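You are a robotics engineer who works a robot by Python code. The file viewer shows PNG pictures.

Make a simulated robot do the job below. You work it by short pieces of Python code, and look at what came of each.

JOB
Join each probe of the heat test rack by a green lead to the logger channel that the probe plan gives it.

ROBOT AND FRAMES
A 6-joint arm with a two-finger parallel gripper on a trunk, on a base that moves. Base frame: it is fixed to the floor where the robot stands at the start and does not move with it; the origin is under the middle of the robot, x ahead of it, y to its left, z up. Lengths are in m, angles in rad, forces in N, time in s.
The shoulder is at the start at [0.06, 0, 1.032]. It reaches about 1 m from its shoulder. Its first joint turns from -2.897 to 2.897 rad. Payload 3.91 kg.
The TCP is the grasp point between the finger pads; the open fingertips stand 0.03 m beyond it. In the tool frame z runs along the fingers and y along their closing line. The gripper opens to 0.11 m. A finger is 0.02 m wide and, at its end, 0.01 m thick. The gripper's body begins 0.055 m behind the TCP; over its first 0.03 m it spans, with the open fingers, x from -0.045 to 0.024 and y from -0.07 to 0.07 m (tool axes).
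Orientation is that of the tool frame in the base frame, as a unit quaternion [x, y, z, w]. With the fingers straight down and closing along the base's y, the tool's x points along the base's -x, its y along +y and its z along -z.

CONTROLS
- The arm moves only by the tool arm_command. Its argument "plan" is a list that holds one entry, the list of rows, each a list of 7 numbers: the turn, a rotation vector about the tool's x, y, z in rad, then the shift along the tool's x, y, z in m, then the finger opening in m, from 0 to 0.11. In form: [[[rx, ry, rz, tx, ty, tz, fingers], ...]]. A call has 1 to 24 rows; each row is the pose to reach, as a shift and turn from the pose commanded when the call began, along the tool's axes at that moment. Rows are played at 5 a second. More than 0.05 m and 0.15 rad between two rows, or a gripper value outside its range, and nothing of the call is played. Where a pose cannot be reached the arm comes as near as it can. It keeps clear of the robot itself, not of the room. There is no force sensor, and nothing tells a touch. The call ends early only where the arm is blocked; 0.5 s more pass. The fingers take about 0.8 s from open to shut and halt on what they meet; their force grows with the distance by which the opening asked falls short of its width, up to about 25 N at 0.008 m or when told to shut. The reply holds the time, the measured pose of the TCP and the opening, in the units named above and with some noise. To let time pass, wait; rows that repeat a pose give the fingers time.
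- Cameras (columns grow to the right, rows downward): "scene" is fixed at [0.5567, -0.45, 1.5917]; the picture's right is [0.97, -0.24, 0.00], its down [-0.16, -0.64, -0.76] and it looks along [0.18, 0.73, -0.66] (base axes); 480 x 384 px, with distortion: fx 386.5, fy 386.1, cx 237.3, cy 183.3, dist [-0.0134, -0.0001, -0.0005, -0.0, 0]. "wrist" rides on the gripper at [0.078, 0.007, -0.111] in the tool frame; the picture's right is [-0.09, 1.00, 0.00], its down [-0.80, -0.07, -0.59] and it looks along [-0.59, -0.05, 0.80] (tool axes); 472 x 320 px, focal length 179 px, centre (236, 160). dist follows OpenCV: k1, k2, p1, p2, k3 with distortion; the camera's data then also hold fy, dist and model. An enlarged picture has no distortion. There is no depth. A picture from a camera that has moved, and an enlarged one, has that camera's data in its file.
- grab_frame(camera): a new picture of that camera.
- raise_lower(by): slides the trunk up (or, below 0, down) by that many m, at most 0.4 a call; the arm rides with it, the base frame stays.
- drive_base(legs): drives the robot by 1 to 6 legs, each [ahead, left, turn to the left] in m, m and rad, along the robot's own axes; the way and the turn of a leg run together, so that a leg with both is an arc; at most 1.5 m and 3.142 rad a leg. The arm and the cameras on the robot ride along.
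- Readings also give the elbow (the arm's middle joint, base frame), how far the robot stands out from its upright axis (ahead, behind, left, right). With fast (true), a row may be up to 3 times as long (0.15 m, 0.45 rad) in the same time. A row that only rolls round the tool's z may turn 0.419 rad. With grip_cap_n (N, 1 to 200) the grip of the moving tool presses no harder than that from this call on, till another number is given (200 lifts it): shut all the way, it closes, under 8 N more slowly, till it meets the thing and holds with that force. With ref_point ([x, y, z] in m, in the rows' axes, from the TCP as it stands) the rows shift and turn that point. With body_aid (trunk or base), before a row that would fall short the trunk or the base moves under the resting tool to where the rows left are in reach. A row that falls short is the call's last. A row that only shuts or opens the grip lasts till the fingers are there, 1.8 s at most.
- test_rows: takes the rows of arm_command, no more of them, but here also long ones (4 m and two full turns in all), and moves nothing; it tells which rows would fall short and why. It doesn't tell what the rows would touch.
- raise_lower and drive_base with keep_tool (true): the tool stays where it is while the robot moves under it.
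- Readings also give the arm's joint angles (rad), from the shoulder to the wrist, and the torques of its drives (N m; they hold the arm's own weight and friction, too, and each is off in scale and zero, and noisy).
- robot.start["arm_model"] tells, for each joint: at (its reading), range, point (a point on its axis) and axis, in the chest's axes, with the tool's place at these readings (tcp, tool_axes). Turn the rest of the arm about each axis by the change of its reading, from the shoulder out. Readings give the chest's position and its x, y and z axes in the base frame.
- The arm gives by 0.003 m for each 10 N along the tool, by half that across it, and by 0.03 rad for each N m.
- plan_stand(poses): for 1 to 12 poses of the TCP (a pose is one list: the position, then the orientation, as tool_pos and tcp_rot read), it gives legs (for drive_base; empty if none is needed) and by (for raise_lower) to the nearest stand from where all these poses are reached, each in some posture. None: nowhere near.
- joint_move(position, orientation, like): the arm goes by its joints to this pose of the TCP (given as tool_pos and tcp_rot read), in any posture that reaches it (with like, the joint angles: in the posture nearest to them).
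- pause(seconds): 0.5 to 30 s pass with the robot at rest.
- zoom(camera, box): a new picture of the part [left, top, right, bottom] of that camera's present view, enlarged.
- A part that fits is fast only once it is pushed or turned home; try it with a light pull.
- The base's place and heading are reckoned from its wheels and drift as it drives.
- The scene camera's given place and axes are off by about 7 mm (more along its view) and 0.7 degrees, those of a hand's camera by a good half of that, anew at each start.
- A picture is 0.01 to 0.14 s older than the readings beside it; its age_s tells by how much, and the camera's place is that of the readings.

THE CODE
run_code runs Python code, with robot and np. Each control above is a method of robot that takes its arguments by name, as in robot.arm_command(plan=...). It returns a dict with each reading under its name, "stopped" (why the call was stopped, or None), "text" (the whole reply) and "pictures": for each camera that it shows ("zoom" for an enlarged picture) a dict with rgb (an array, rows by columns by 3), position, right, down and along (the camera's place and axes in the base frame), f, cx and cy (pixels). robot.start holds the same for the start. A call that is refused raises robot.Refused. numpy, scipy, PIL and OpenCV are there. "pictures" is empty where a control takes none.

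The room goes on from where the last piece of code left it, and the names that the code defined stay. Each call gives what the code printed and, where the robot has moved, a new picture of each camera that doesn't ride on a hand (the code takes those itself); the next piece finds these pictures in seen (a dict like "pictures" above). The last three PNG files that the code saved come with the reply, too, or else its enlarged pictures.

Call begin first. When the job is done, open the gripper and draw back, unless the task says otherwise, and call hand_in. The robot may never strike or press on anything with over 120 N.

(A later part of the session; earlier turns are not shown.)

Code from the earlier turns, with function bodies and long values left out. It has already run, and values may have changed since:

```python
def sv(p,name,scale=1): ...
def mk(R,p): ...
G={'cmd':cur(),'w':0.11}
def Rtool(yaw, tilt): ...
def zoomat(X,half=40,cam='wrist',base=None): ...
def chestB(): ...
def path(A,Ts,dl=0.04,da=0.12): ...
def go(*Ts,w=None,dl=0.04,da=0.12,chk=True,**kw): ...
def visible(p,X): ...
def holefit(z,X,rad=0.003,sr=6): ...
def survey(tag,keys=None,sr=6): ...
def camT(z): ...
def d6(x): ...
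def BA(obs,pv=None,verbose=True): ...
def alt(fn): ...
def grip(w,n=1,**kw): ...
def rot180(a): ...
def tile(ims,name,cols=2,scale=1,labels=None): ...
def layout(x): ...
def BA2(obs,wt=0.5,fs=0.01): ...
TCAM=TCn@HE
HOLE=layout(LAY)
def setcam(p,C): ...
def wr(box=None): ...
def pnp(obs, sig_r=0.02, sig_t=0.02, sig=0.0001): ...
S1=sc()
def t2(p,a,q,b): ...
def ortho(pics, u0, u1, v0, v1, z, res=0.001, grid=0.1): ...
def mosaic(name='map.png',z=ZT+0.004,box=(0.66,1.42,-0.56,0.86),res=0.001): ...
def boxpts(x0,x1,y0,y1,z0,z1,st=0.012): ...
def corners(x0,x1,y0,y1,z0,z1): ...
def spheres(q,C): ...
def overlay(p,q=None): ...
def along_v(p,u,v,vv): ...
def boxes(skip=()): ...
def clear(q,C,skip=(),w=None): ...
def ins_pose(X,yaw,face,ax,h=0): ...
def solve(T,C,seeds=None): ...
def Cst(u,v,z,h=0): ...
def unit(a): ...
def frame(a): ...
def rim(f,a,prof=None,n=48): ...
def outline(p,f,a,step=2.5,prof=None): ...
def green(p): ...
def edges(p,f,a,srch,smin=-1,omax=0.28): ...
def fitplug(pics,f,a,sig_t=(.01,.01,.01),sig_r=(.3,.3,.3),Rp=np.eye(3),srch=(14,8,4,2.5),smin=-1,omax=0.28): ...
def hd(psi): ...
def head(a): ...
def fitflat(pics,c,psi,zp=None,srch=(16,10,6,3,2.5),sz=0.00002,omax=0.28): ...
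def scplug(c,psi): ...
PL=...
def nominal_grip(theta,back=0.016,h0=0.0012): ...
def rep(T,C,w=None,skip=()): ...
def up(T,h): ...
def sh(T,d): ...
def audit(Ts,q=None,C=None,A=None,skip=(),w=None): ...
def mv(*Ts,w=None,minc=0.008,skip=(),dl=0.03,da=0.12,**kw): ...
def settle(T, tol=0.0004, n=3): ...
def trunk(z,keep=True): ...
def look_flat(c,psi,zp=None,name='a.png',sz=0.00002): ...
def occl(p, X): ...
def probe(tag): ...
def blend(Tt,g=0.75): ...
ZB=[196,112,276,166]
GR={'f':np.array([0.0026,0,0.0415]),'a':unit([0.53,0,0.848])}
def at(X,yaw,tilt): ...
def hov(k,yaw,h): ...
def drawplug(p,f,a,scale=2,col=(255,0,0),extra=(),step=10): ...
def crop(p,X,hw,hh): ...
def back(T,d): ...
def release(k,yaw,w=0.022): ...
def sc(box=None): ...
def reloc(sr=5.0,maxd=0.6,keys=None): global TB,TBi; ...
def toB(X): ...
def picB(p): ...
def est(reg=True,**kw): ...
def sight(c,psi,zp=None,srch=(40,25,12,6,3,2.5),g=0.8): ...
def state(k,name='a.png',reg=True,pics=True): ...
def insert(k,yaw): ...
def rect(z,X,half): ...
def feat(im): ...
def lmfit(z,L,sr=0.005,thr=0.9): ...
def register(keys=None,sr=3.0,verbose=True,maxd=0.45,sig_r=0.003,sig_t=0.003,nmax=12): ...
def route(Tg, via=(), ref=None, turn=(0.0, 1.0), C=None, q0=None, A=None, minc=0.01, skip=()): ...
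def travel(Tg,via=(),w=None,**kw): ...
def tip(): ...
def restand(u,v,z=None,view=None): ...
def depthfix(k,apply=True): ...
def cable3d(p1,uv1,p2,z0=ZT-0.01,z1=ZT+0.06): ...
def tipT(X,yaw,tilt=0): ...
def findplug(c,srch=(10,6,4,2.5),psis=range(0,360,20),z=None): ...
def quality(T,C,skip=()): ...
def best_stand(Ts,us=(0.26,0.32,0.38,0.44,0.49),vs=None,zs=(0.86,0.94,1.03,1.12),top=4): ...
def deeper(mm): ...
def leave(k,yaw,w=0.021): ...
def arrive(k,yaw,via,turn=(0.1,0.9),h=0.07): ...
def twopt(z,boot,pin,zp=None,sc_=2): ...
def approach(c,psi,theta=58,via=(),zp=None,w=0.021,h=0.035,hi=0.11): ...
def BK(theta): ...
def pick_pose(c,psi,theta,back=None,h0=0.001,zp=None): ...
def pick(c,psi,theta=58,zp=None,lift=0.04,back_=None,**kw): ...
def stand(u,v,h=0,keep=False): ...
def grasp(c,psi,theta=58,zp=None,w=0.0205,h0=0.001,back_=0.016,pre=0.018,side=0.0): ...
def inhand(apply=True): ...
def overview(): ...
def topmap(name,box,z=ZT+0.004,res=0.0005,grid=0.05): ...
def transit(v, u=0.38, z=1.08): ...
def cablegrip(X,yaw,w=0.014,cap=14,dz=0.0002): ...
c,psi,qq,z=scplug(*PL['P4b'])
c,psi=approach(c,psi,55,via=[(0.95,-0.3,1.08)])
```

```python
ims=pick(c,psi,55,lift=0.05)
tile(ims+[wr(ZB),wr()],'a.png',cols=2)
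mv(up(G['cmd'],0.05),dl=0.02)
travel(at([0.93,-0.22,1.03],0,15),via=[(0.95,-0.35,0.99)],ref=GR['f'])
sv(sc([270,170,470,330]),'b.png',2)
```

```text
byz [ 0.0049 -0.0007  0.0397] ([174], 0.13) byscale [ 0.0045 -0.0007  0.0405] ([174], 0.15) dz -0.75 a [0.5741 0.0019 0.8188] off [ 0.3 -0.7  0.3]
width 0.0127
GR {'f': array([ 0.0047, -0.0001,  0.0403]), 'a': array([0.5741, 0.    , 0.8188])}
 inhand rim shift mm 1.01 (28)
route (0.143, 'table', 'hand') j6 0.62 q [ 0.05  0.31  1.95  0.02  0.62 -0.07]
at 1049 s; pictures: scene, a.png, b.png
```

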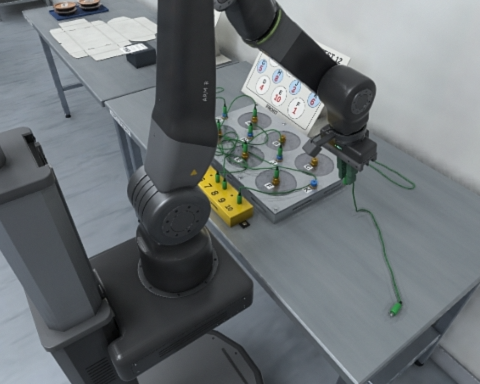

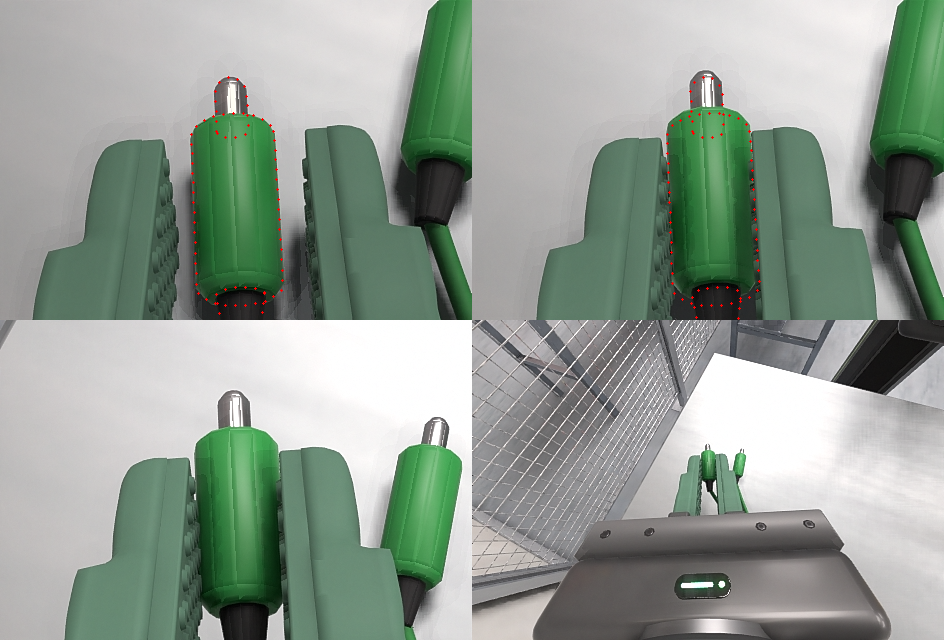

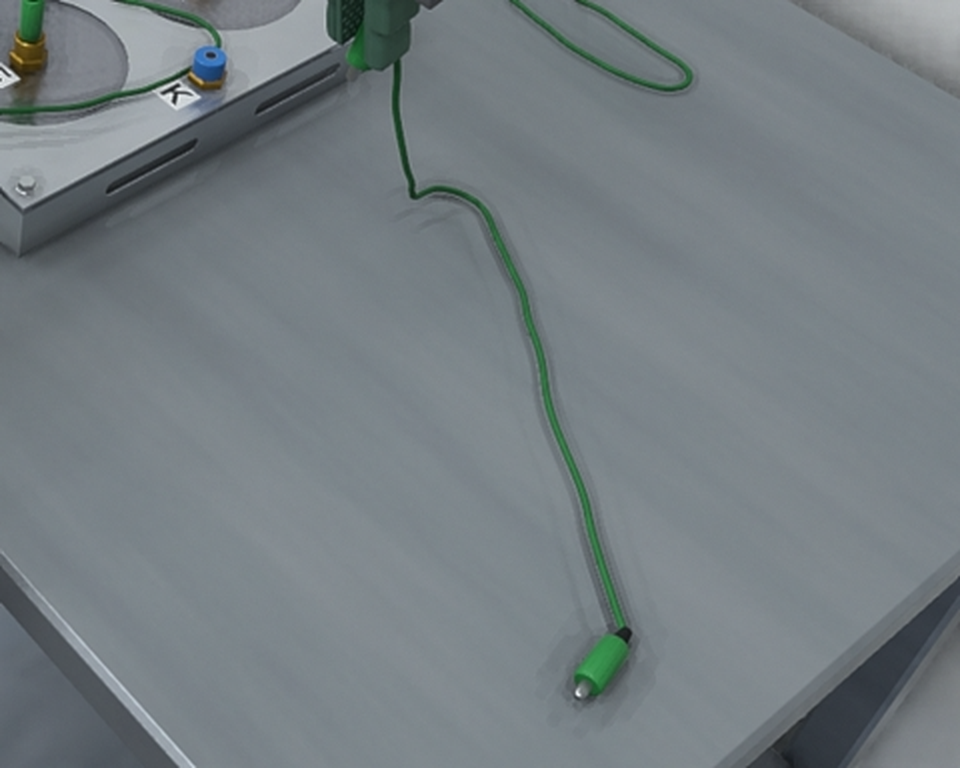

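```python
mv(at([0.90,-0.12,1.06],0,15))
stand(0.36,-0.10,keep=True);stand(0.36,0.06,keep=True);trunk(0.88)
mv(at([0.86,-0.04,1.06],0,34))
reloc(sr=8.0)
print(rep(hov('6',0,0),chestB()))
arrive('6',0,via=[(0.79,0.08,1.05),(0.78,0.149,0.98)])
sv(sc([170,130,430,338]),'b.png',2);sv(wr(),'c.png',2)
```

```text
chest [ 0.3663 -0.1014  1.115 ]
chest [0.3613 0.0561 1.1155]
reg lF,lK,K,lC,C,lB,B,lA 0.02 true-read [-4.1592  6.0608 -0.2252] [ 0.0121 -0.0106  0.2981]
[([-0.51, 0.12, 2.21, -0.84, 0.38, 1.23], (0.0573, 'plug4', 'hand'))]
route (0.1145, 'plug4', 'hand') j6 0.64 q [-0.55 -0.01  2.04 -0.53  0.64  0.91]
 inhand rim shift mm -0.17 (28)
 depthfix: boot not clear [ 2.6  2.3  3.5  3.7  2.2 -0.1  0.1]
 face-hole [ 0.05  1.3  21.02] cmd z 22.2 axis [0.004 0.007] w 0.0127 tq [-5.94 -5.15] reg d6,d5,d7,d4,d8,6,d3,d9,d2,9,d10,2 0.02
at 1068 s; pictures: scene, a.png, b.png, c.png
```

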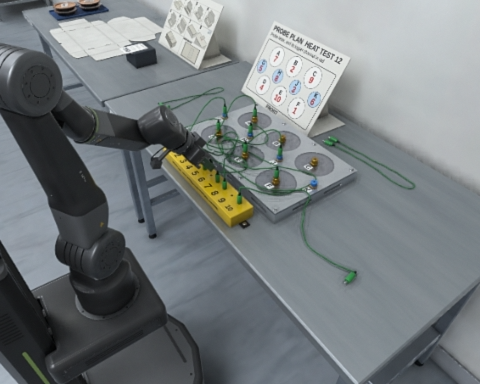

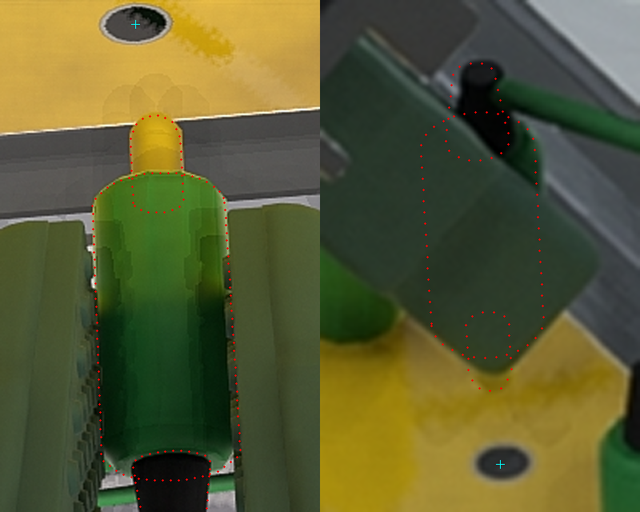

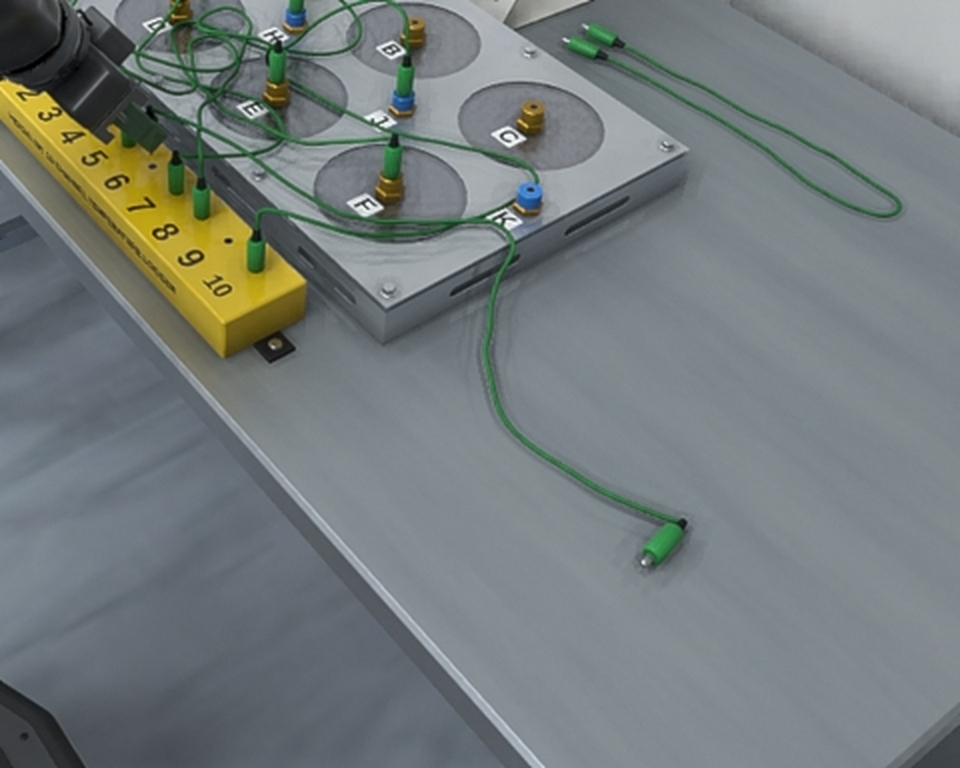

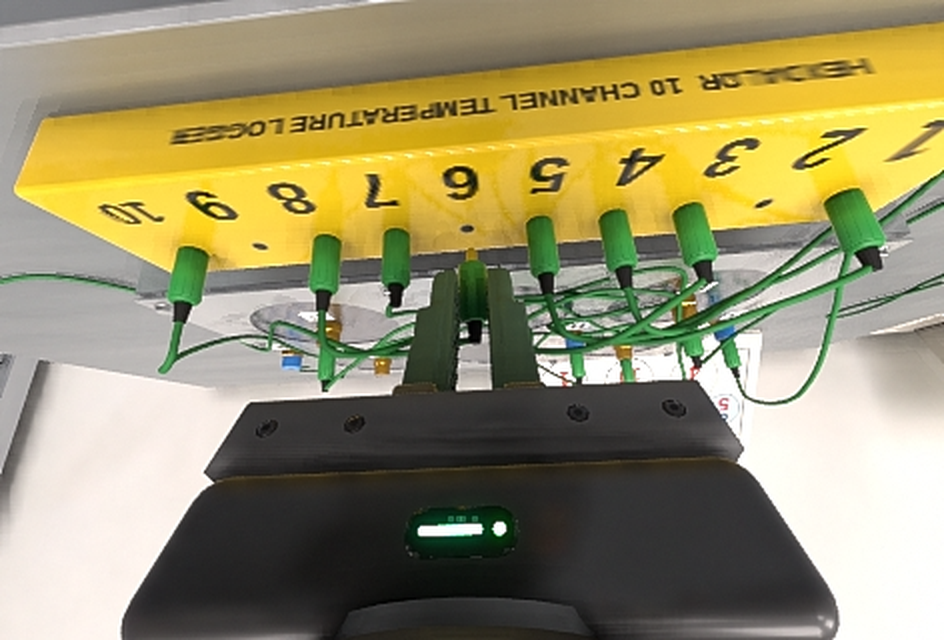

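```python
deeper(0.3)
d=insert('6',0);print(d)
```

```text
inhand rim shift mm 0.01 (29)
 face-hole [ 0.31  1.3  20.88] cmd z 22.0 axis [0.004 0.007] w 0.0127 tq [-5.94 -5.15] reg d6,d5,d7,d4,d8,6,d3,d9,d2,9,d10,2 0.02
 face-hole [-0.9   0.24 13.02] cmd z 13.0 axis [-0.002  0.   ] w 0.0127 tq [-5.77 -5.05] reg d6,d5,d7,d4,d8,6,d3,d9,d2,9,d10,2 0.01
 face-hole [-0.82  0.23 13.24] cmd z 13.0 axis [-0.001  0.   ] w 0.0127 tq [-5.24 -4.65] reg d6,d5,d7,d4,d8,6,d3,d9,d2,9,d10,2 0.01
 face-hole [0.27 0.03 5.94] cmd z 4.5 axis [-0.001 -0.002] w 0.0127 tq [-3.05 -4.23] reg d6,d5,d7,d4,d8,d3,d9,d2,9,d10,2 0.02
 inhand rim shift mm 0.01 (29)
 face-hole [0.18 0.04 0.07] cmd z -5.5 axis [ 0.012 -0.003] w 0.0127 tq [-0.9  -0.58] reg d6,d5,d7,d4,d8,d3,d9,d2,9,d10,2 0.02
 face-hole [0.2  0.05 0.11] cmd z 0.8 axis [-0.    -0.005] w 0.0127 tq [-6.3  -6.71] reg d6,d5,d7,d4,d8,d3,d9,d2,9,d10,2 0.02
 face-hole [0.19 0.04 0.06] cmd z -5.0 axis [ 0.011 -0.003] w 0.0127 tq [-1.35 -0.79] reg d6,d5,d7,d4,d8,d3,d9,d2,9,d10,2 0.03
 inhand rim shift mm 0.01 (29)
[0.1926 0.0405 0.064 ]
at 1073 s; pictures: scene, a.png
```

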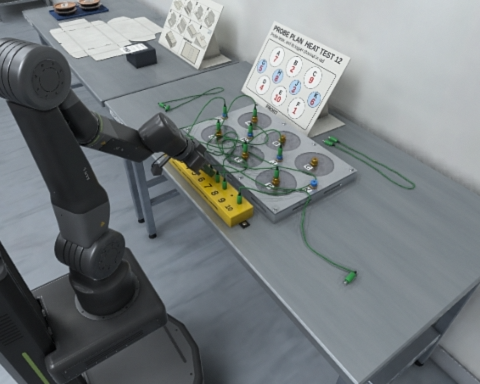

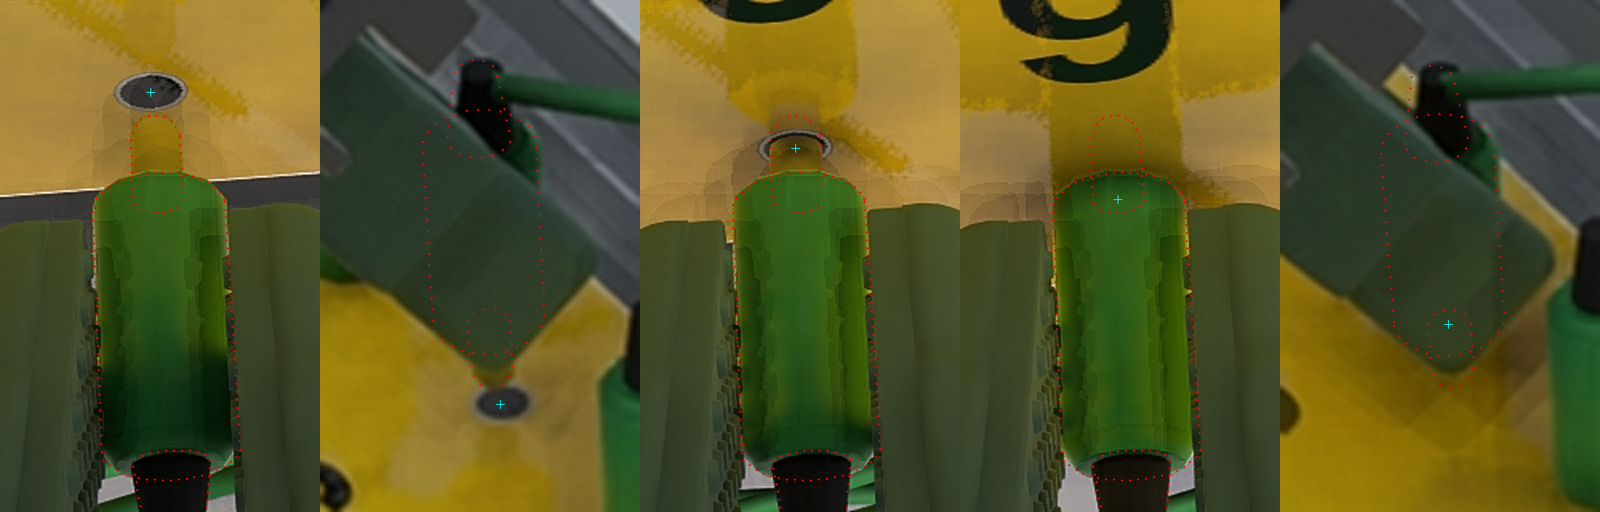

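```python
leave('6',0)
mv(up(G['cmd'],0.12))
sv(sc([170,130,430,338]),'b.png',2)
z=sc([325,255,375,295]);sv(z,'a.png',2)
```

```text
at 1078 s; pictures: scene, b.png, a.png
```

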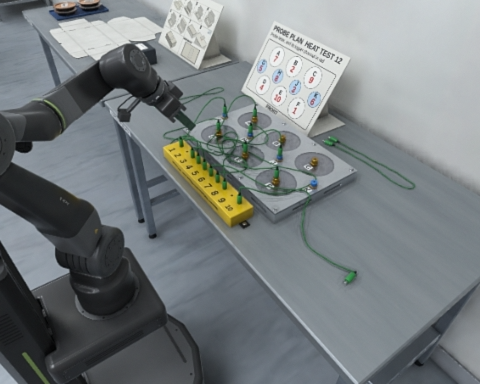

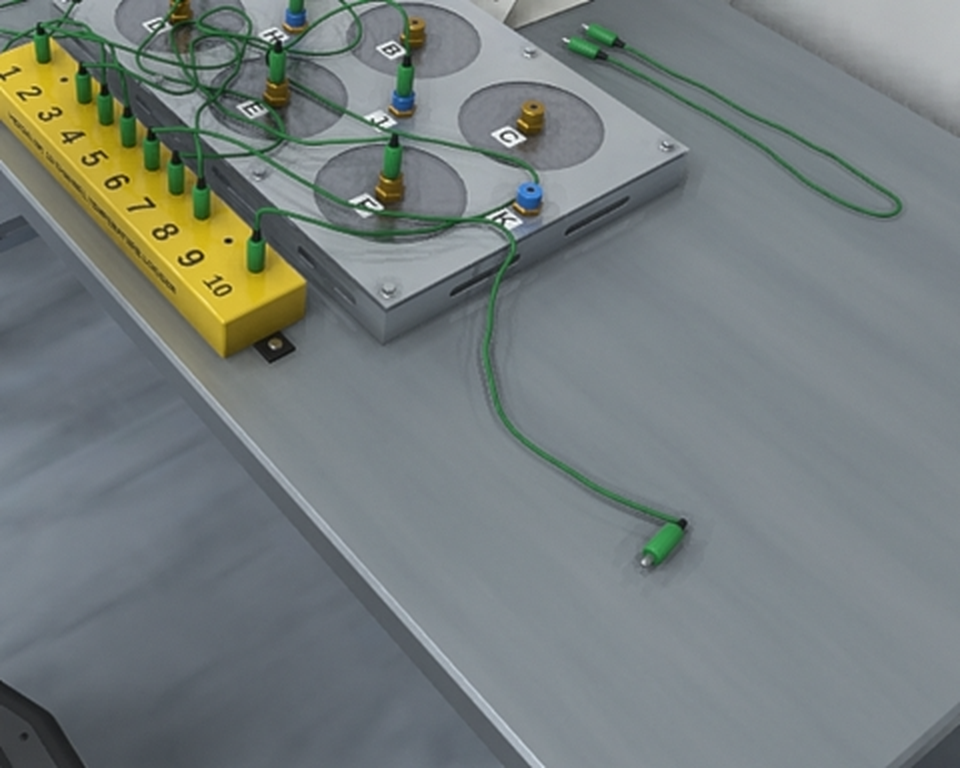

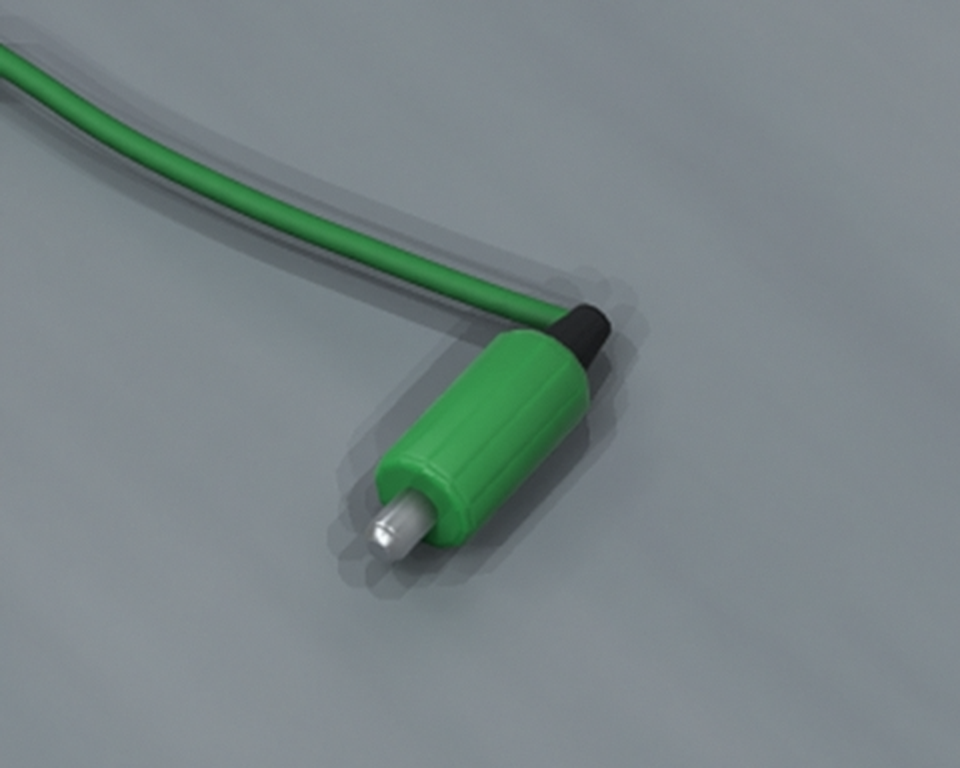

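```python
PL['P4a']=twopt(z,(592,320),(384,543))
trunk(1.115)
travel(mk(Rtool(0,0),[0.90,-0.05,1.16]))
stand(0.46,-0.08,keep=True)
reloc(sr=8.0)
c,psi=approach(*PL['P4a'],54,via=[(0.93,-0.25,1.08)])
```

```text
[ 0.8916 -0.3234  0.8276] -169.8 ([119], 0.26) len 46.5
route (0.2097, 'plug5', 'hand') j6 0.27 q [ 0.09  0.51  1.36  0.    1.28 -0.09]
chest [ 0.4593 -0.0722  1.1141]
reg 9,lF,K,lK,B,lH 0.03 true-read [ 1.6333 -2.4674  0.6726] [-0.0554 -0.1908 -0.051 ]
[([0.27, 1.31, 1.21, -0.36, 1.52, -0.26], (0.0307, 'table', 'hand'))]
route (0.1407, 'table', 'hand') j6 1.25 q [ 0.27  1.1   1.27 -0.36  1.66 -0.31]
plug [ 0.8904 -0.3241  0.8276] -170.2 ([152], 0.34) shift [-1.2 -0.7 -0. ]
at 1098 s; pictures: scene, a.png
```

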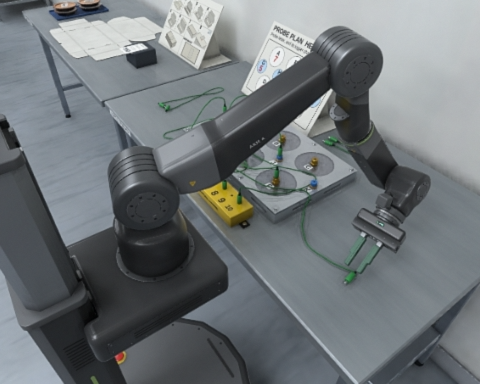

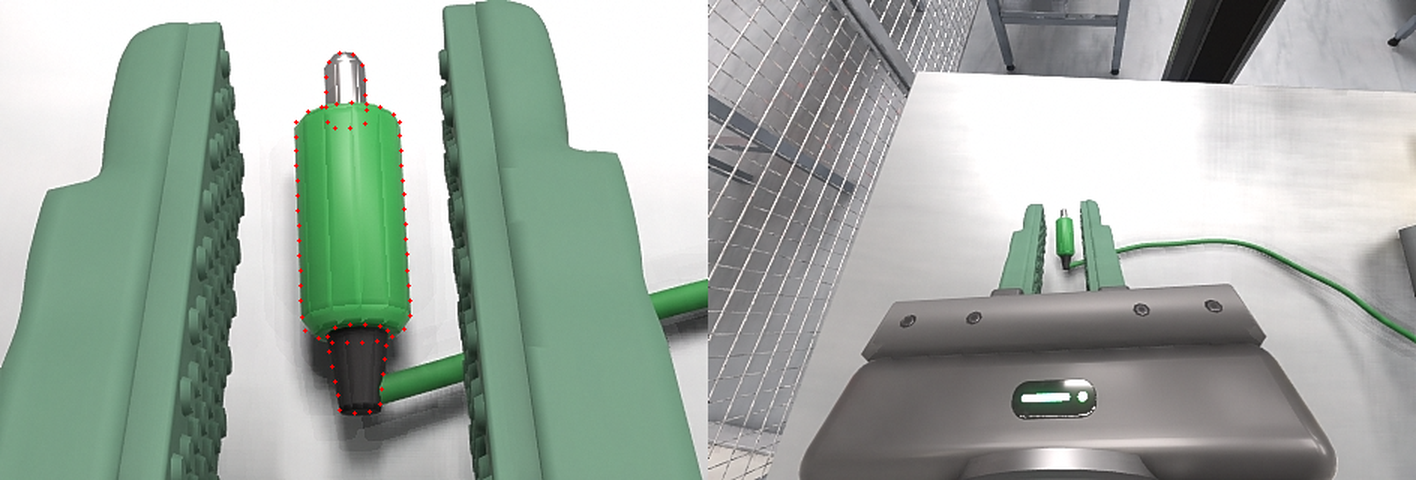

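```python
ims=pick(c,psi,54,lift=0.04)
tile(ims+[wr(ZB),wr()],'a.png',cols=2)
for yaw in (0,20,45):
  for st in [(0.46,-0.08,1.115),(0.46,-0.08,0.9),(0.38,-0.12,0.9),(0.38,-0.05,0.9)]:
    print('K',yaw,st,rep(hov('K',yaw,0),Cst(*st)))
```

```text
byz [0.0054 0.0013 0.0402] ([170], 0.52) byscale [0.004  0.0012 0.0429] ([177], 0.11) dz -2.77 a [ 0.5927 -0.0045  0.8054] off [-1.4  1.1 -1.3]
width 0.0126
GR {'f': array([ 0.0044, -0.0001,  0.0421]), 'a': array([0.5927, 0.    , 0.8054])}
 inhand rim shift mm 0.00 (28)
K 0 (0.46, -0.08, 1.115) []
K 0 (0.46, -0.08, 0.9) [([-0.22, 0.31, 1.95, -0.47, 0.29, 0.63], (0.024, 'plugF', 'hand'))]
K 0 (0.38, -0.12, 0.9) [([-0.27, 0.47, 1.71, -0.45, 0.37, 0.64], (0.024, 'plugF', 'hand'))]
K 0 (0.38, -0.05, 0.9) [([-0.13, 0.46, 1.69, -0.21, 0.37, 0.29], (0.024, 'plugF', 'hand'))]
K 20 (0.46, -0.08, 1.115) [([0.11, 0.81, 1.8, 1.74, 0.27, -2.12], (0.0383, 'plugF', 'hand'))]
K 20 (0.46, -0.08, 0.9) [([-0.09, 0.31, 1.79, 0.36, 0.45, -0.53], (0.0383, 'plugF', 'hand'))]
K 20 (0.38, -0.12, 0.9) [([-0.17, 0.47, 1.59, 0.24, 0.47, -0.36], (0.0383, 'plugF', 'hand'))]
K 20 (0.38, -0.05, 0.9) [([-0.0, 0.47, 1.55, 0.4, 0.55, -0.63], (0.0383, 'plugF', 'hand'))]
K 45 (0.46, -0.08, 1.115) [([0.15, 0.84, 1.69, 1.22, 0.53, -2.0], (0.0681, 'plugF', 'hand'))]
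K 45 (0.46, -0.08, 0.9) [([0.08, 0.38, 1.63, 0.68, 0.8, -1.26], (0.0681, 'plugF', 'hand'))]
K 45 (0.38, -0.12, 0.9) [([-0.03, 0.53, 1.43, 0.61, 0.79, -1.11], (0.0681, 'plugF', 'hand'))]
K 45 (0.38, -0.05, 0.9) [([0.12, 0.55, 1.39, 0.65, 0.89, -1.24], (0.0681, 'plugF', 'hand'))]
at 1101 s; pictures: scene, a.png
```

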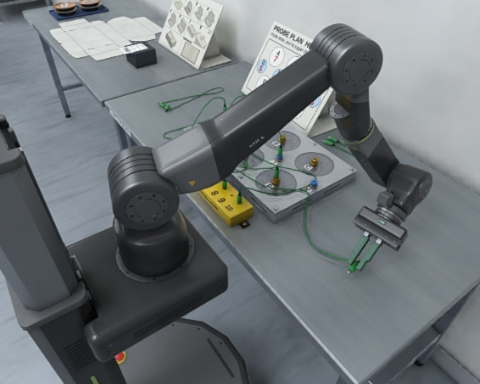

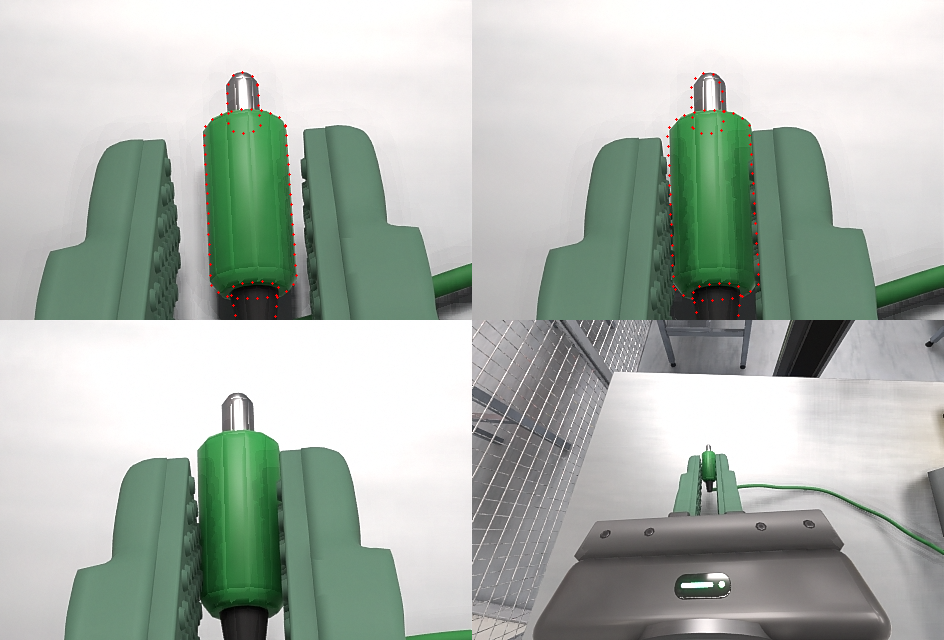

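```python
mv(sh(G['cmd'],[0.0,0.04,0.05]),dl=0.02)
travel(at([0.98,-0.20,1.0],20,10),ref=GR['f'])
trunk(0.90)
mv(at([1.0,-0.17,0.99],35,36))
def lateral():
    z=setcam(wr(ZB),TCAM)
    ax=unit(np.cross(GR['a'],[0,1,0]));Rp=np.c_[ax,[0,1,0],GR['a']]
    f,a,qq=fitplug([z],GR['f'],GR['a'],(1e-5,.003,1e-5),(.1,1e-5,1e-5),Rp=Rp,srch=(6,4,2.5))
    print('lateral',f,a,qq);return f,a,drawplug(z,f,a,1)
f,a,im=lateral();sv({'rgb':im},'b.png',2)
if abs(f[1])<0.001 and abs(a[1])<0.03: GR['f'][1]=f[1];GR['a']=unit([GR['a'][0],a[1],GR['a'][2]])
arrive('K',35,via=[(1.014,-0.09,0.97)])
sv(sc([220,110,400,254]),'c.png',2)
```

```text
route (0.1321, 'table', 'hand') j6 0.78 q [ 0.17  0.56  1.65  0.12  0.78 -0.6 ]
lateral [0.0044 0.0006 0.0421] [0.5926 0.018  0.8053] ([98], 0.48)
route (0.1084, 'plugF', 'hand') j6 0.8 q [ 0.02  0.24  1.62  0.49  0.8  -0.89]
 inhand rim shift mm -0.13 (29)
 depthfix: boot not clear [-10.   -7.   -4.    2.9   5.4   7.6]
 face-hole [ 0.45 -0.77 20.19] cmd z 22.1 axis [ 0.004 -0.   ] w 0.0125 tq [-12.94  -6.01] reg K,lC 0.01
at 1114 s; pictures: scene, b.png, a.png, c.png
```

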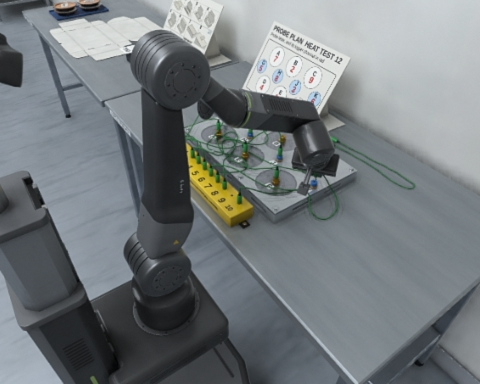

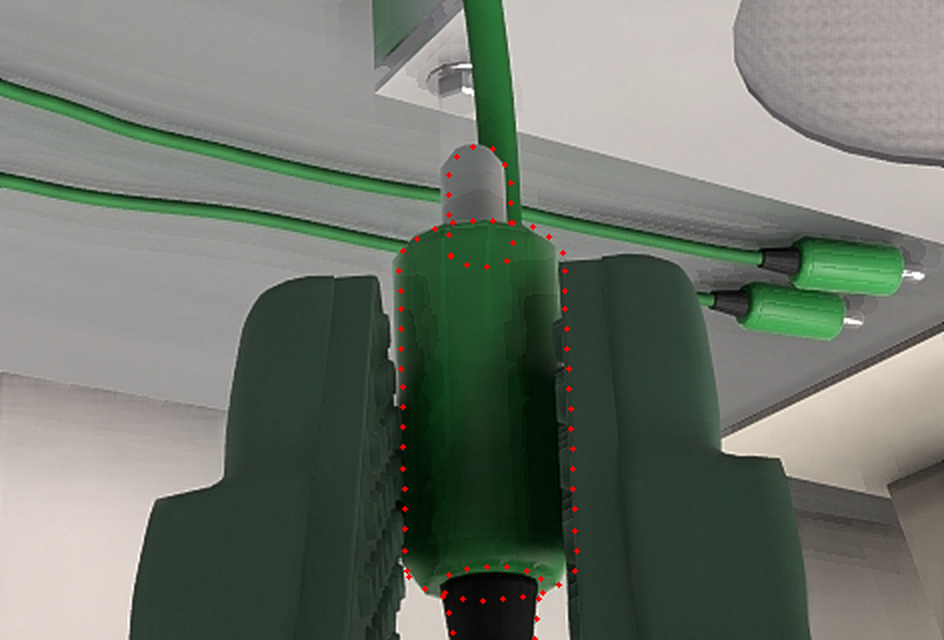

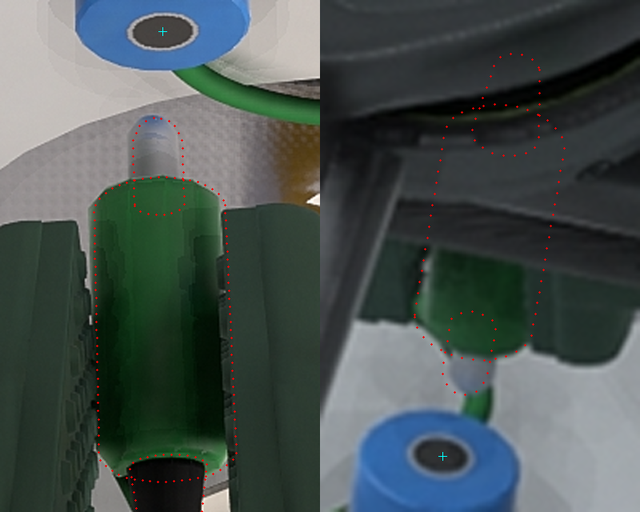

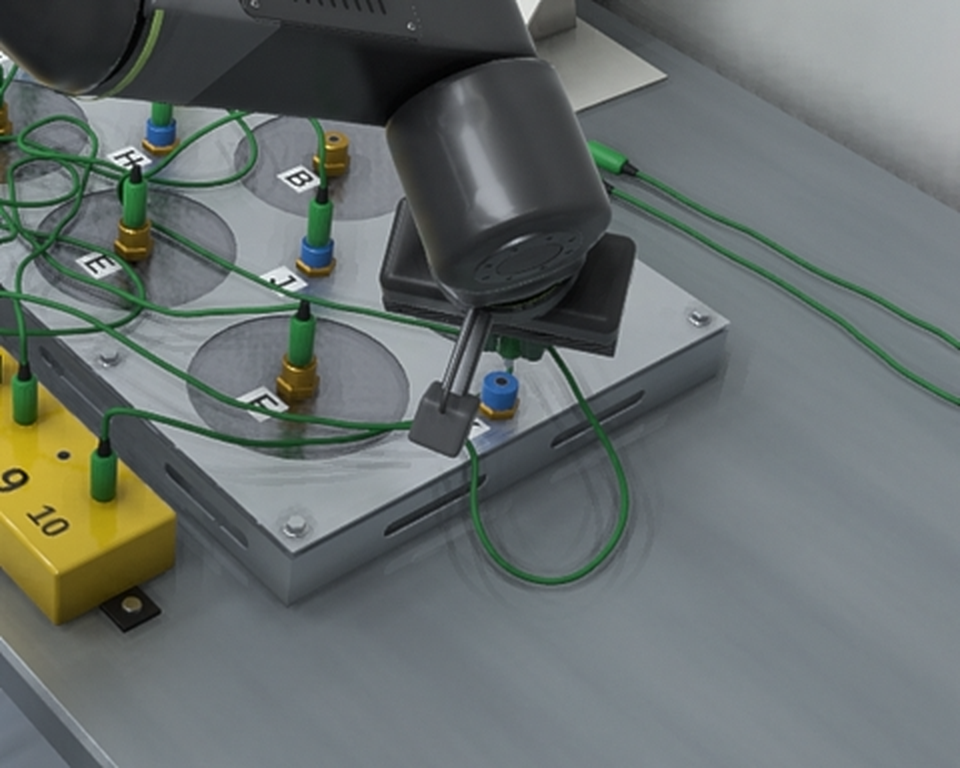

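```python
GR['f'][1]=0.00025;GR['a']=unit([GR['a'][0],0.012,GR['a'][2]])
d=insert('K',35);print(d)
```

```text
inhand rim shift mm 0.04 (29)
 face-hole [ 0.63 -1.08 20.18] cmd z 22.1 axis [ 0.007 -0.005] w 0.0125 tq [-12.94  -6.01] reg K,lC 0.01
 face-hole [-0.28 -0.93 13.41] cmd z 13.0 axis [-0.001 -0.   ] w 0.0125 tq [-12.79  -6.16] reg K,lC 0.00
 face-hole [-0.53 -0.85 13.58] cmd z 13.0 axis [-0.001 -0.001] w 0.0125 tq [-12.91  -5.84] reg K,lC 0.00
 face-hole [ 0.42  1.03 12.76] cmd z 13.0 axis [-0.    -0.002] w 0.0125 tq [-12.25  -5.32] reg K 0.00
 face-hole [-0.66  0.16  5.79] cmd z 4.5 axis [-0.002  0.004] w 0.0125 tq [-10.64  -5.3 ] reg 
 inhand rim shift mm -0.01 (29)
 face-hole [-0.21  0.68 -1.74] cmd z -5.5 axis [0.007 0.004] w 0.0125 tq [-6.4  -1.77] reg 
 face-hole [-0.06  0.26 -0.04] cmd z 0.8 axis [-0.004  0.002] w 0.0125 tq [-15.23  -7.02] reg 
 face-hole [ 0.1   0.4  -1.54] cmd z -5.0 axis [0.005 0.004] w 0.0125 tq [-8.29 -3.66] reg 
 inhand rim shift mm -0.14 (27)
[ 0.105   0.4036 -1.5379]
at 1119 s; pictures: scene, a.png
```

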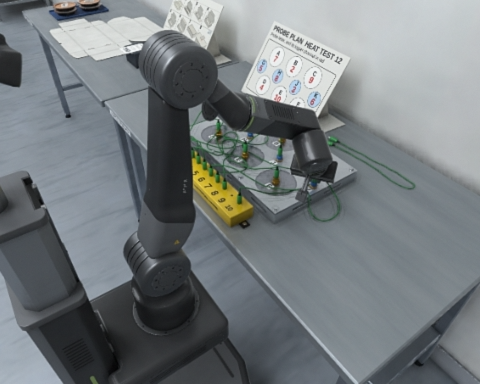

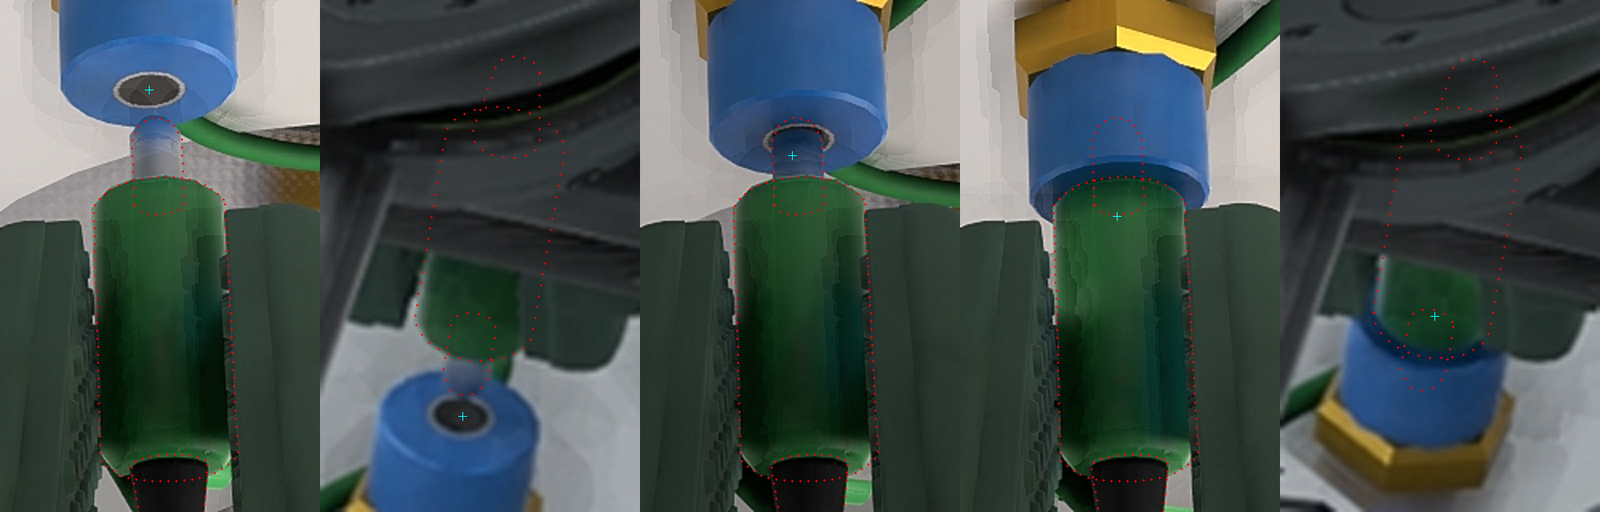

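```python
leave('K',35)
z=zoomat(HOLE['K']+[0,0,0.015],half=25)
mv(up(G['cmd'],0.14));trunk(1.05)
travel(mk(Rtool(0,0),[1.0,-0.25,1.15]))
s=zoomat(HOLE['K']+[0,0,0.02],half=30,cam='scene',base=S1)
tile([z,s],'a.png',scale=1.5)
z=sc([318,125,358,157]);sv(z,'b.png',2)
```

```text
route (0.2297, 'logger', 'arm15') j6 0.88 q [ 0.23  0.49  1.23  0.    1.43 -0.22]
at 1130 s; pictures: scene, a.png, b.png
```

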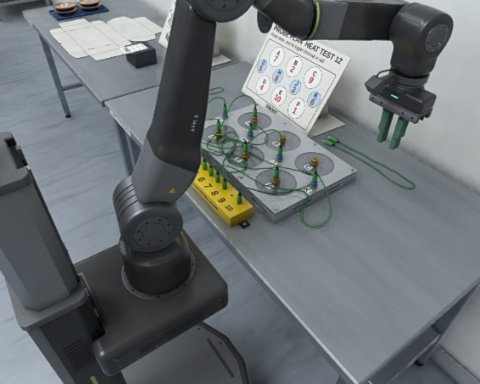

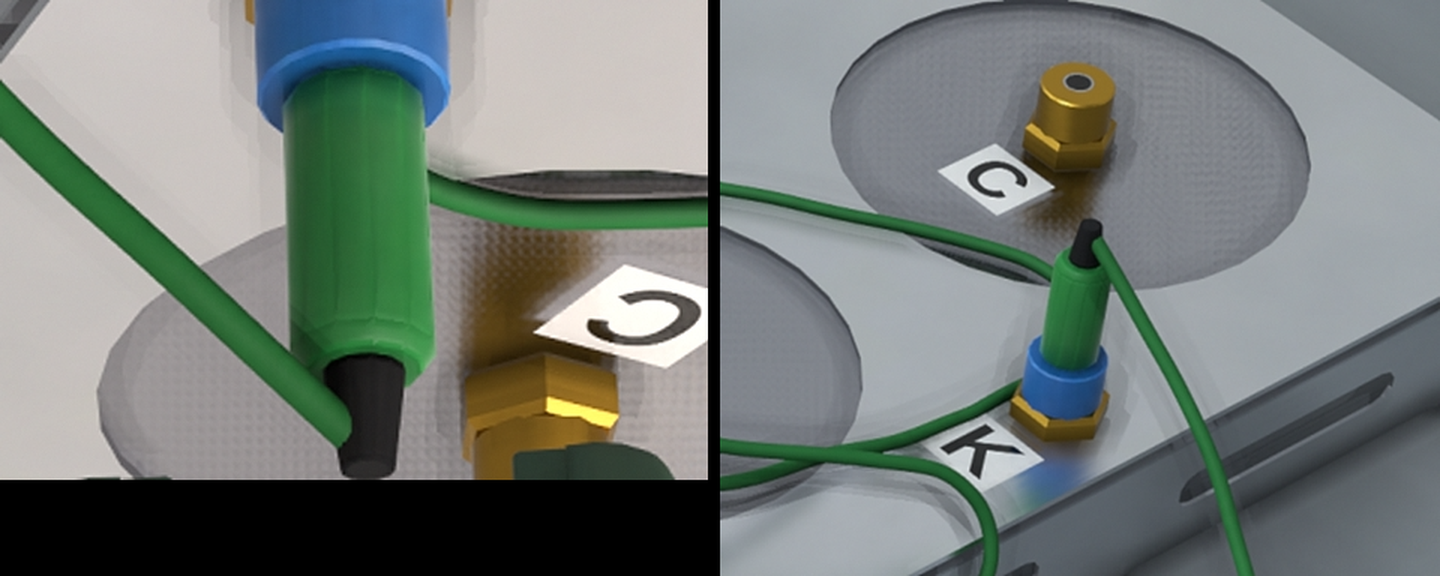

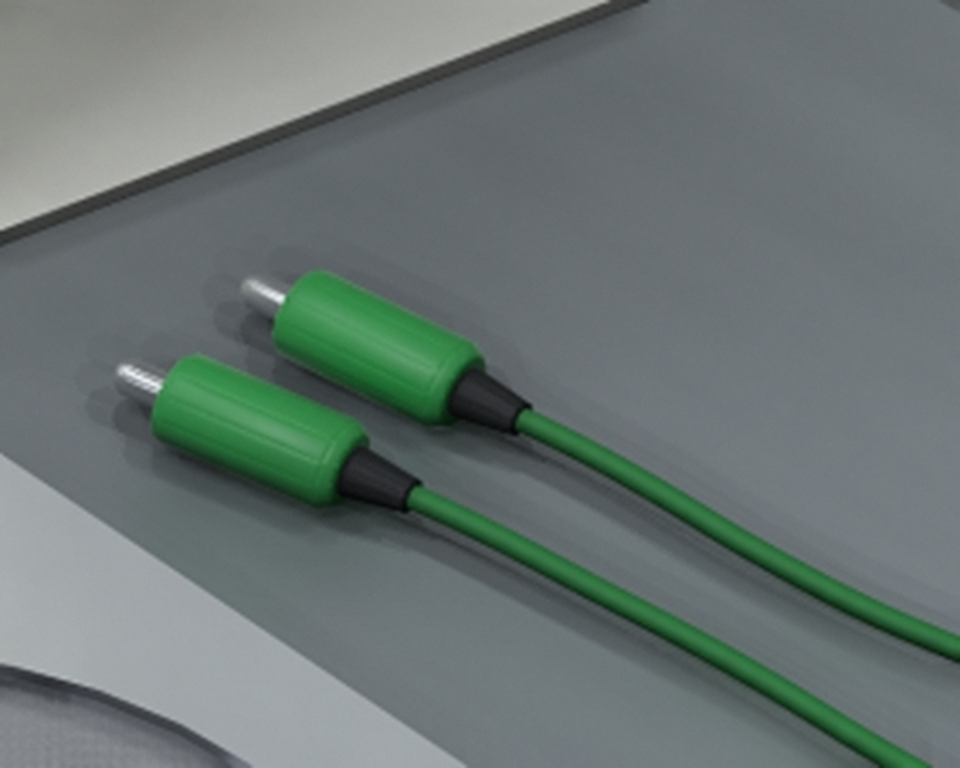

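```python
PL['R1a']=twopt(z,(412,497),(122,373));PL['R1b']=twopt(z,(522,420),(246,288))
for k in ('R1a','R1b'):
 for th in (58,54,50,46):
  for st in [(0.51,-0.12,0.95),(0.51,-0.12,1.05),(0.51,-0.02,0.95)]:
    print(k,th,st,rep(pick_pose(*PL[k],th),Cst(*st)))
for yaw in (-30,0,30,60):
  for st in [(0.51,-0.12,0.95),(0.45,-0.08,0.92)]:
    print('C',yaw,st,rep(hov('C',yaw,0),Cst(*st)))
```

```text
[1.2458 0.1024 0.8276] 105.2 ([104], 0.48) len 47.4
[1.2747 0.1075 0.8276] 99.3 ([100], 0.37) len 47.6
R1a 58 (0.51, -0.12, 0.95) [([-0.1, 1.27, 0.5, 0.99, 1.61, 1.31], (0.0221, 'rack', 'hand'))]
R1a 58 (0.51, -0.12, 1.05) [([-0.1, 1.42, 0.47, 0.99, 1.54, 1.22], (0.0221, 'rack', 'hand'))]
R1a 58 (0.51, -0.02, 0.95) [([0.04, 1.27, 0.49, 0.96, 1.72, 1.24], (0.0221, 'rack', 'hand'))]
R1a 54 (0.51, -0.12, 0.95) [([-0.11, 1.24, 0.52, 0.93, 1.58, 1.33], (0.0223, 'rack', 'hand'))]
R1a 54 (0.51, -0.12, 1.05) [([-0.11, 1.39, 0.49, 0.93, 1.51, 1.23], (0.0223, 'rack', 'hand'))]
R1a 54 (0.51, -0.02, 0.95) [([0.02, 1.25, 0.51, 0.9, 1.69, 1.25], (0.0223, 'rack', 'hand'))]
R1a 50 (0.51, -0.12, 0.95) [([-0.13, 1.23, 0.53, 0.86, 1.56, 1.34], (0.0229, 'rack', 'hand'))]
R1a 50 (0.51, -0.12, 1.05) [([-0.13, 1.37, 0.51, 0.87, 1.47, 1.25], (0.0229, 'rack', 'hand'))]
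R1a 50 (0.51, -0.02, 0.95) [([0.01, 1.23, 0.53, 0.83, 1.66, 1.25], (0.0229, 'rack', 'hand'))]
R1a 46 (0.51, -0.12, 0.95) [([-0.15, 1.21, 0.54, 0.8, 1.53, 1.36], (0.0235, 'rack', 'hand'))]
R1a 46 (0.51, -0.12, 1.05) [([-0.15, 1.35, 0.53, 0.81, 1.44, 1.27], (0.0235, 'rack', 'hand'))]
R1a 46 (0.51, -0.02, 0.95) [([-0.01, 1.2, 0.55, 0.77, 1.62, 1.26], (0.0235, 'rack', 'hand'))]
R1b 58 (0.51, -0.12, 0.95) [([-0.09, 1.29, 0.45, 1.01, 1.54, 1.39], (0.0235, 'table', 'hand'))]
R1b 58 (0.51, -0.12, 1.05) [([-0.09, 1.44, 0.41, 1.02, 1.48, 1.3], (0.0235, 'table', 'hand'))]
R1b 58 (0.51, -0.02, 0.95) [([0.04, 1.3, 0.43, 0.99, 1.65, 1.33], (0.0235, 'table', 'hand'))]
R1b 54 (0.51, -0.12, 0.95) [([-0.11, 1.27, 0.45, 0.94, 1.52, 1.42], (0.0307, 'table', 'hand'))]
R1b 54 (0.51, -0.12, 1.05) [([-0.11, 1.42, 0.43, 0.95, 1.45, 1.32], (0.0307, 'table', 'hand'))]
R1b 54 (0.51, -0.02, 0.95) [([0.02, 1.28, 0.45, 0.92, 1.63, 1.34], (0.0307, 'table', 'hand'))]
R1b 50 (0.51, -0.12, 0.95) [([-0.13, 1.26, 0.46, 0.88, 1.5, 1.44], (0.0377, 'table', 'hand'))]
R1b 50 (0.51, -0.12, 1.05) [([-0.13, 1.4, 0.44, 0.89, 1.42, 1.34], (0.0377, 'table', 'hand'))]
R1b 50 (0.51, -0.02, 0.95) [([0.01, 1.25, 0.47, 0.86, 1.6, 1.35], (0.0377, 'table', 'hand'))]
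R1b 46 (0.51, -0.12, 0.95) [([-0.15, 1.24, 0.47, 0.81, 1.49, 1.46], (0.0426, 'rack', 'hand'))]
R1b 46 (0.51, -0.12, 1.05) [([-0.15, 1.38, 0.46, 0.82, 1.4, 1.36], (0.0426, 'rack', 'hand'))]
R1b 46 (0.51, -0.02, 0.95) [([-0.01, 1.24, 0.48, 0.79, 1.58, 1.36], (0.0426, 'rack', 'hand'))]
C -30 (0.51, -0.12, 0.95) [([-0.57, 0.59, 1.78, -0.96, 0.7, 1.82], (0.0311, 'plugJ', 'hand'))]
C -30 (0.45, -0.08, 0.92) [([-0.44, 0.61, 1.62, -0.85, 0.72, 1.57], (0.0311, 'plugJ', 'hand'))]
C 0 (0.51, -0.12, 0.95) [([-0.41, 0.51, 1.94, -1.18, 0.27, 1.5], (0.0202, 'plugF', 'hand'))]
C 0 (0.45, -0.08, 0.92) [([-0.34, 0.53, 1.72, -0.64, 0.35, 0.88], (0.0202, 'plugF', 'hand'))]
C 30 (0.51, -0.12, 0.95) [([-0.32, 0.48, 1.74, 0.36, 0.32, -0.52], (0.0314, 'plugK', 'hand'))]
C 30 (0.45, -0.08, 0.92) [([-0.19, 0.53, 1.54, 0.4, 0.5, -0.63], (0.0314, 'plugK', 'hand'))]
C 60 (0.51, -0.12, 0.95) [([-0.14, 0.55, 1.55, 0.74, 0.76, -1.39], (0.0311, 'plugK', 'hand'))]
C 60 (0.45, -0.08, 0.92) [([-0.05, 0.62, 1.34, 0.67, 0.92, -1.35], (0.0311, 'plugK', 'hand'))]
at 1130 s; pictures: none, as the robot has not moved
```

```python
travel(mk(Rtool(0,0),[1.0,-0.10,1.15]))
stand(0.51,-0.12,keep=True);trunk(0.98)
reloc(sr=8.0)
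c,psi=approach(*PL['R1a'],56,via=[(1.15,-0.05,1.08)],h=0.04,hi=0.10)
```

```text
route (0.23, 'logger', 'arm15') j6 1.4 q [-0.08  0.42  1.33 -0.    1.4   0.08]
chest [ 0.5095 -0.1204  1.0511]
reg lK,lF,C,lC,B,lB,lH 0.01 true-read [0.1777 0.0536 0.7507] [-0.0345  0.0379  0.0743]
[([-0.11, 1.3, 0.52, 0.96, 1.57, 1.28], (0.0221, 'rack', 'hand'))]
route (0.0833, 'wall', 'arm5') j6 1.59 q [-0.11  1.17  0.49  0.96  1.65  1.41]
plug [1.2458 0.1029 0.8276] 105.4 ([149], 0.28) shift [0.1 0.4 0. ]
at 1141 s; pictures: scene, a.png
```

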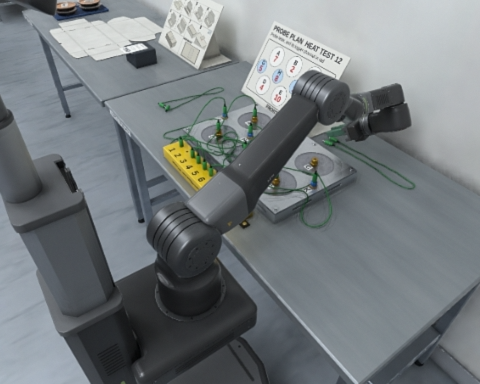

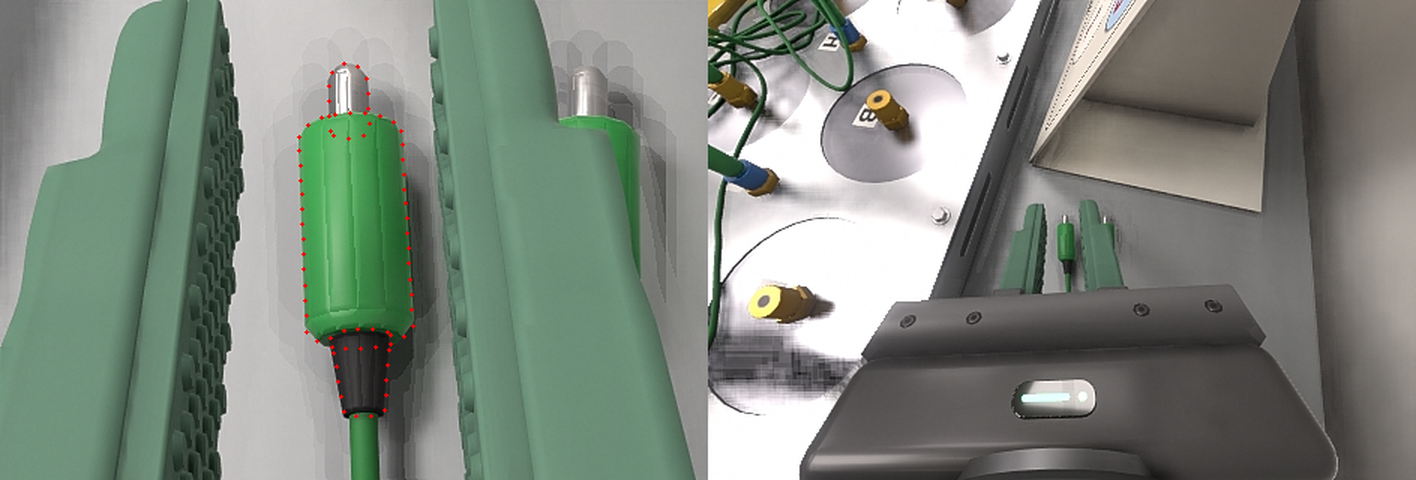

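```python
ims=pick(c,psi,56,w=0.0195,side=0.0005,lift=0.04)
tile(ims+[wr(ZB),wr()],'a.png',cols=2)
```

```text
byz [0.0048 0.0001 0.0399] ([176], 0.26) byscale [0.0049 0.0001 0.0396] ([175], 0.22) dz 0.29 a [ 0.5585 -0.0076  0.8295] off [-0.4 -0.2  1.1]
width 0.0125
GR {'f': array([ 0.0049, -0.0001,  0.0397]), 'a': array([0.5585, 0.    , 0.8295])}
 inhand rim shift mm 0.20 (28)
at 1144 s; pictures: scene, a.png
```

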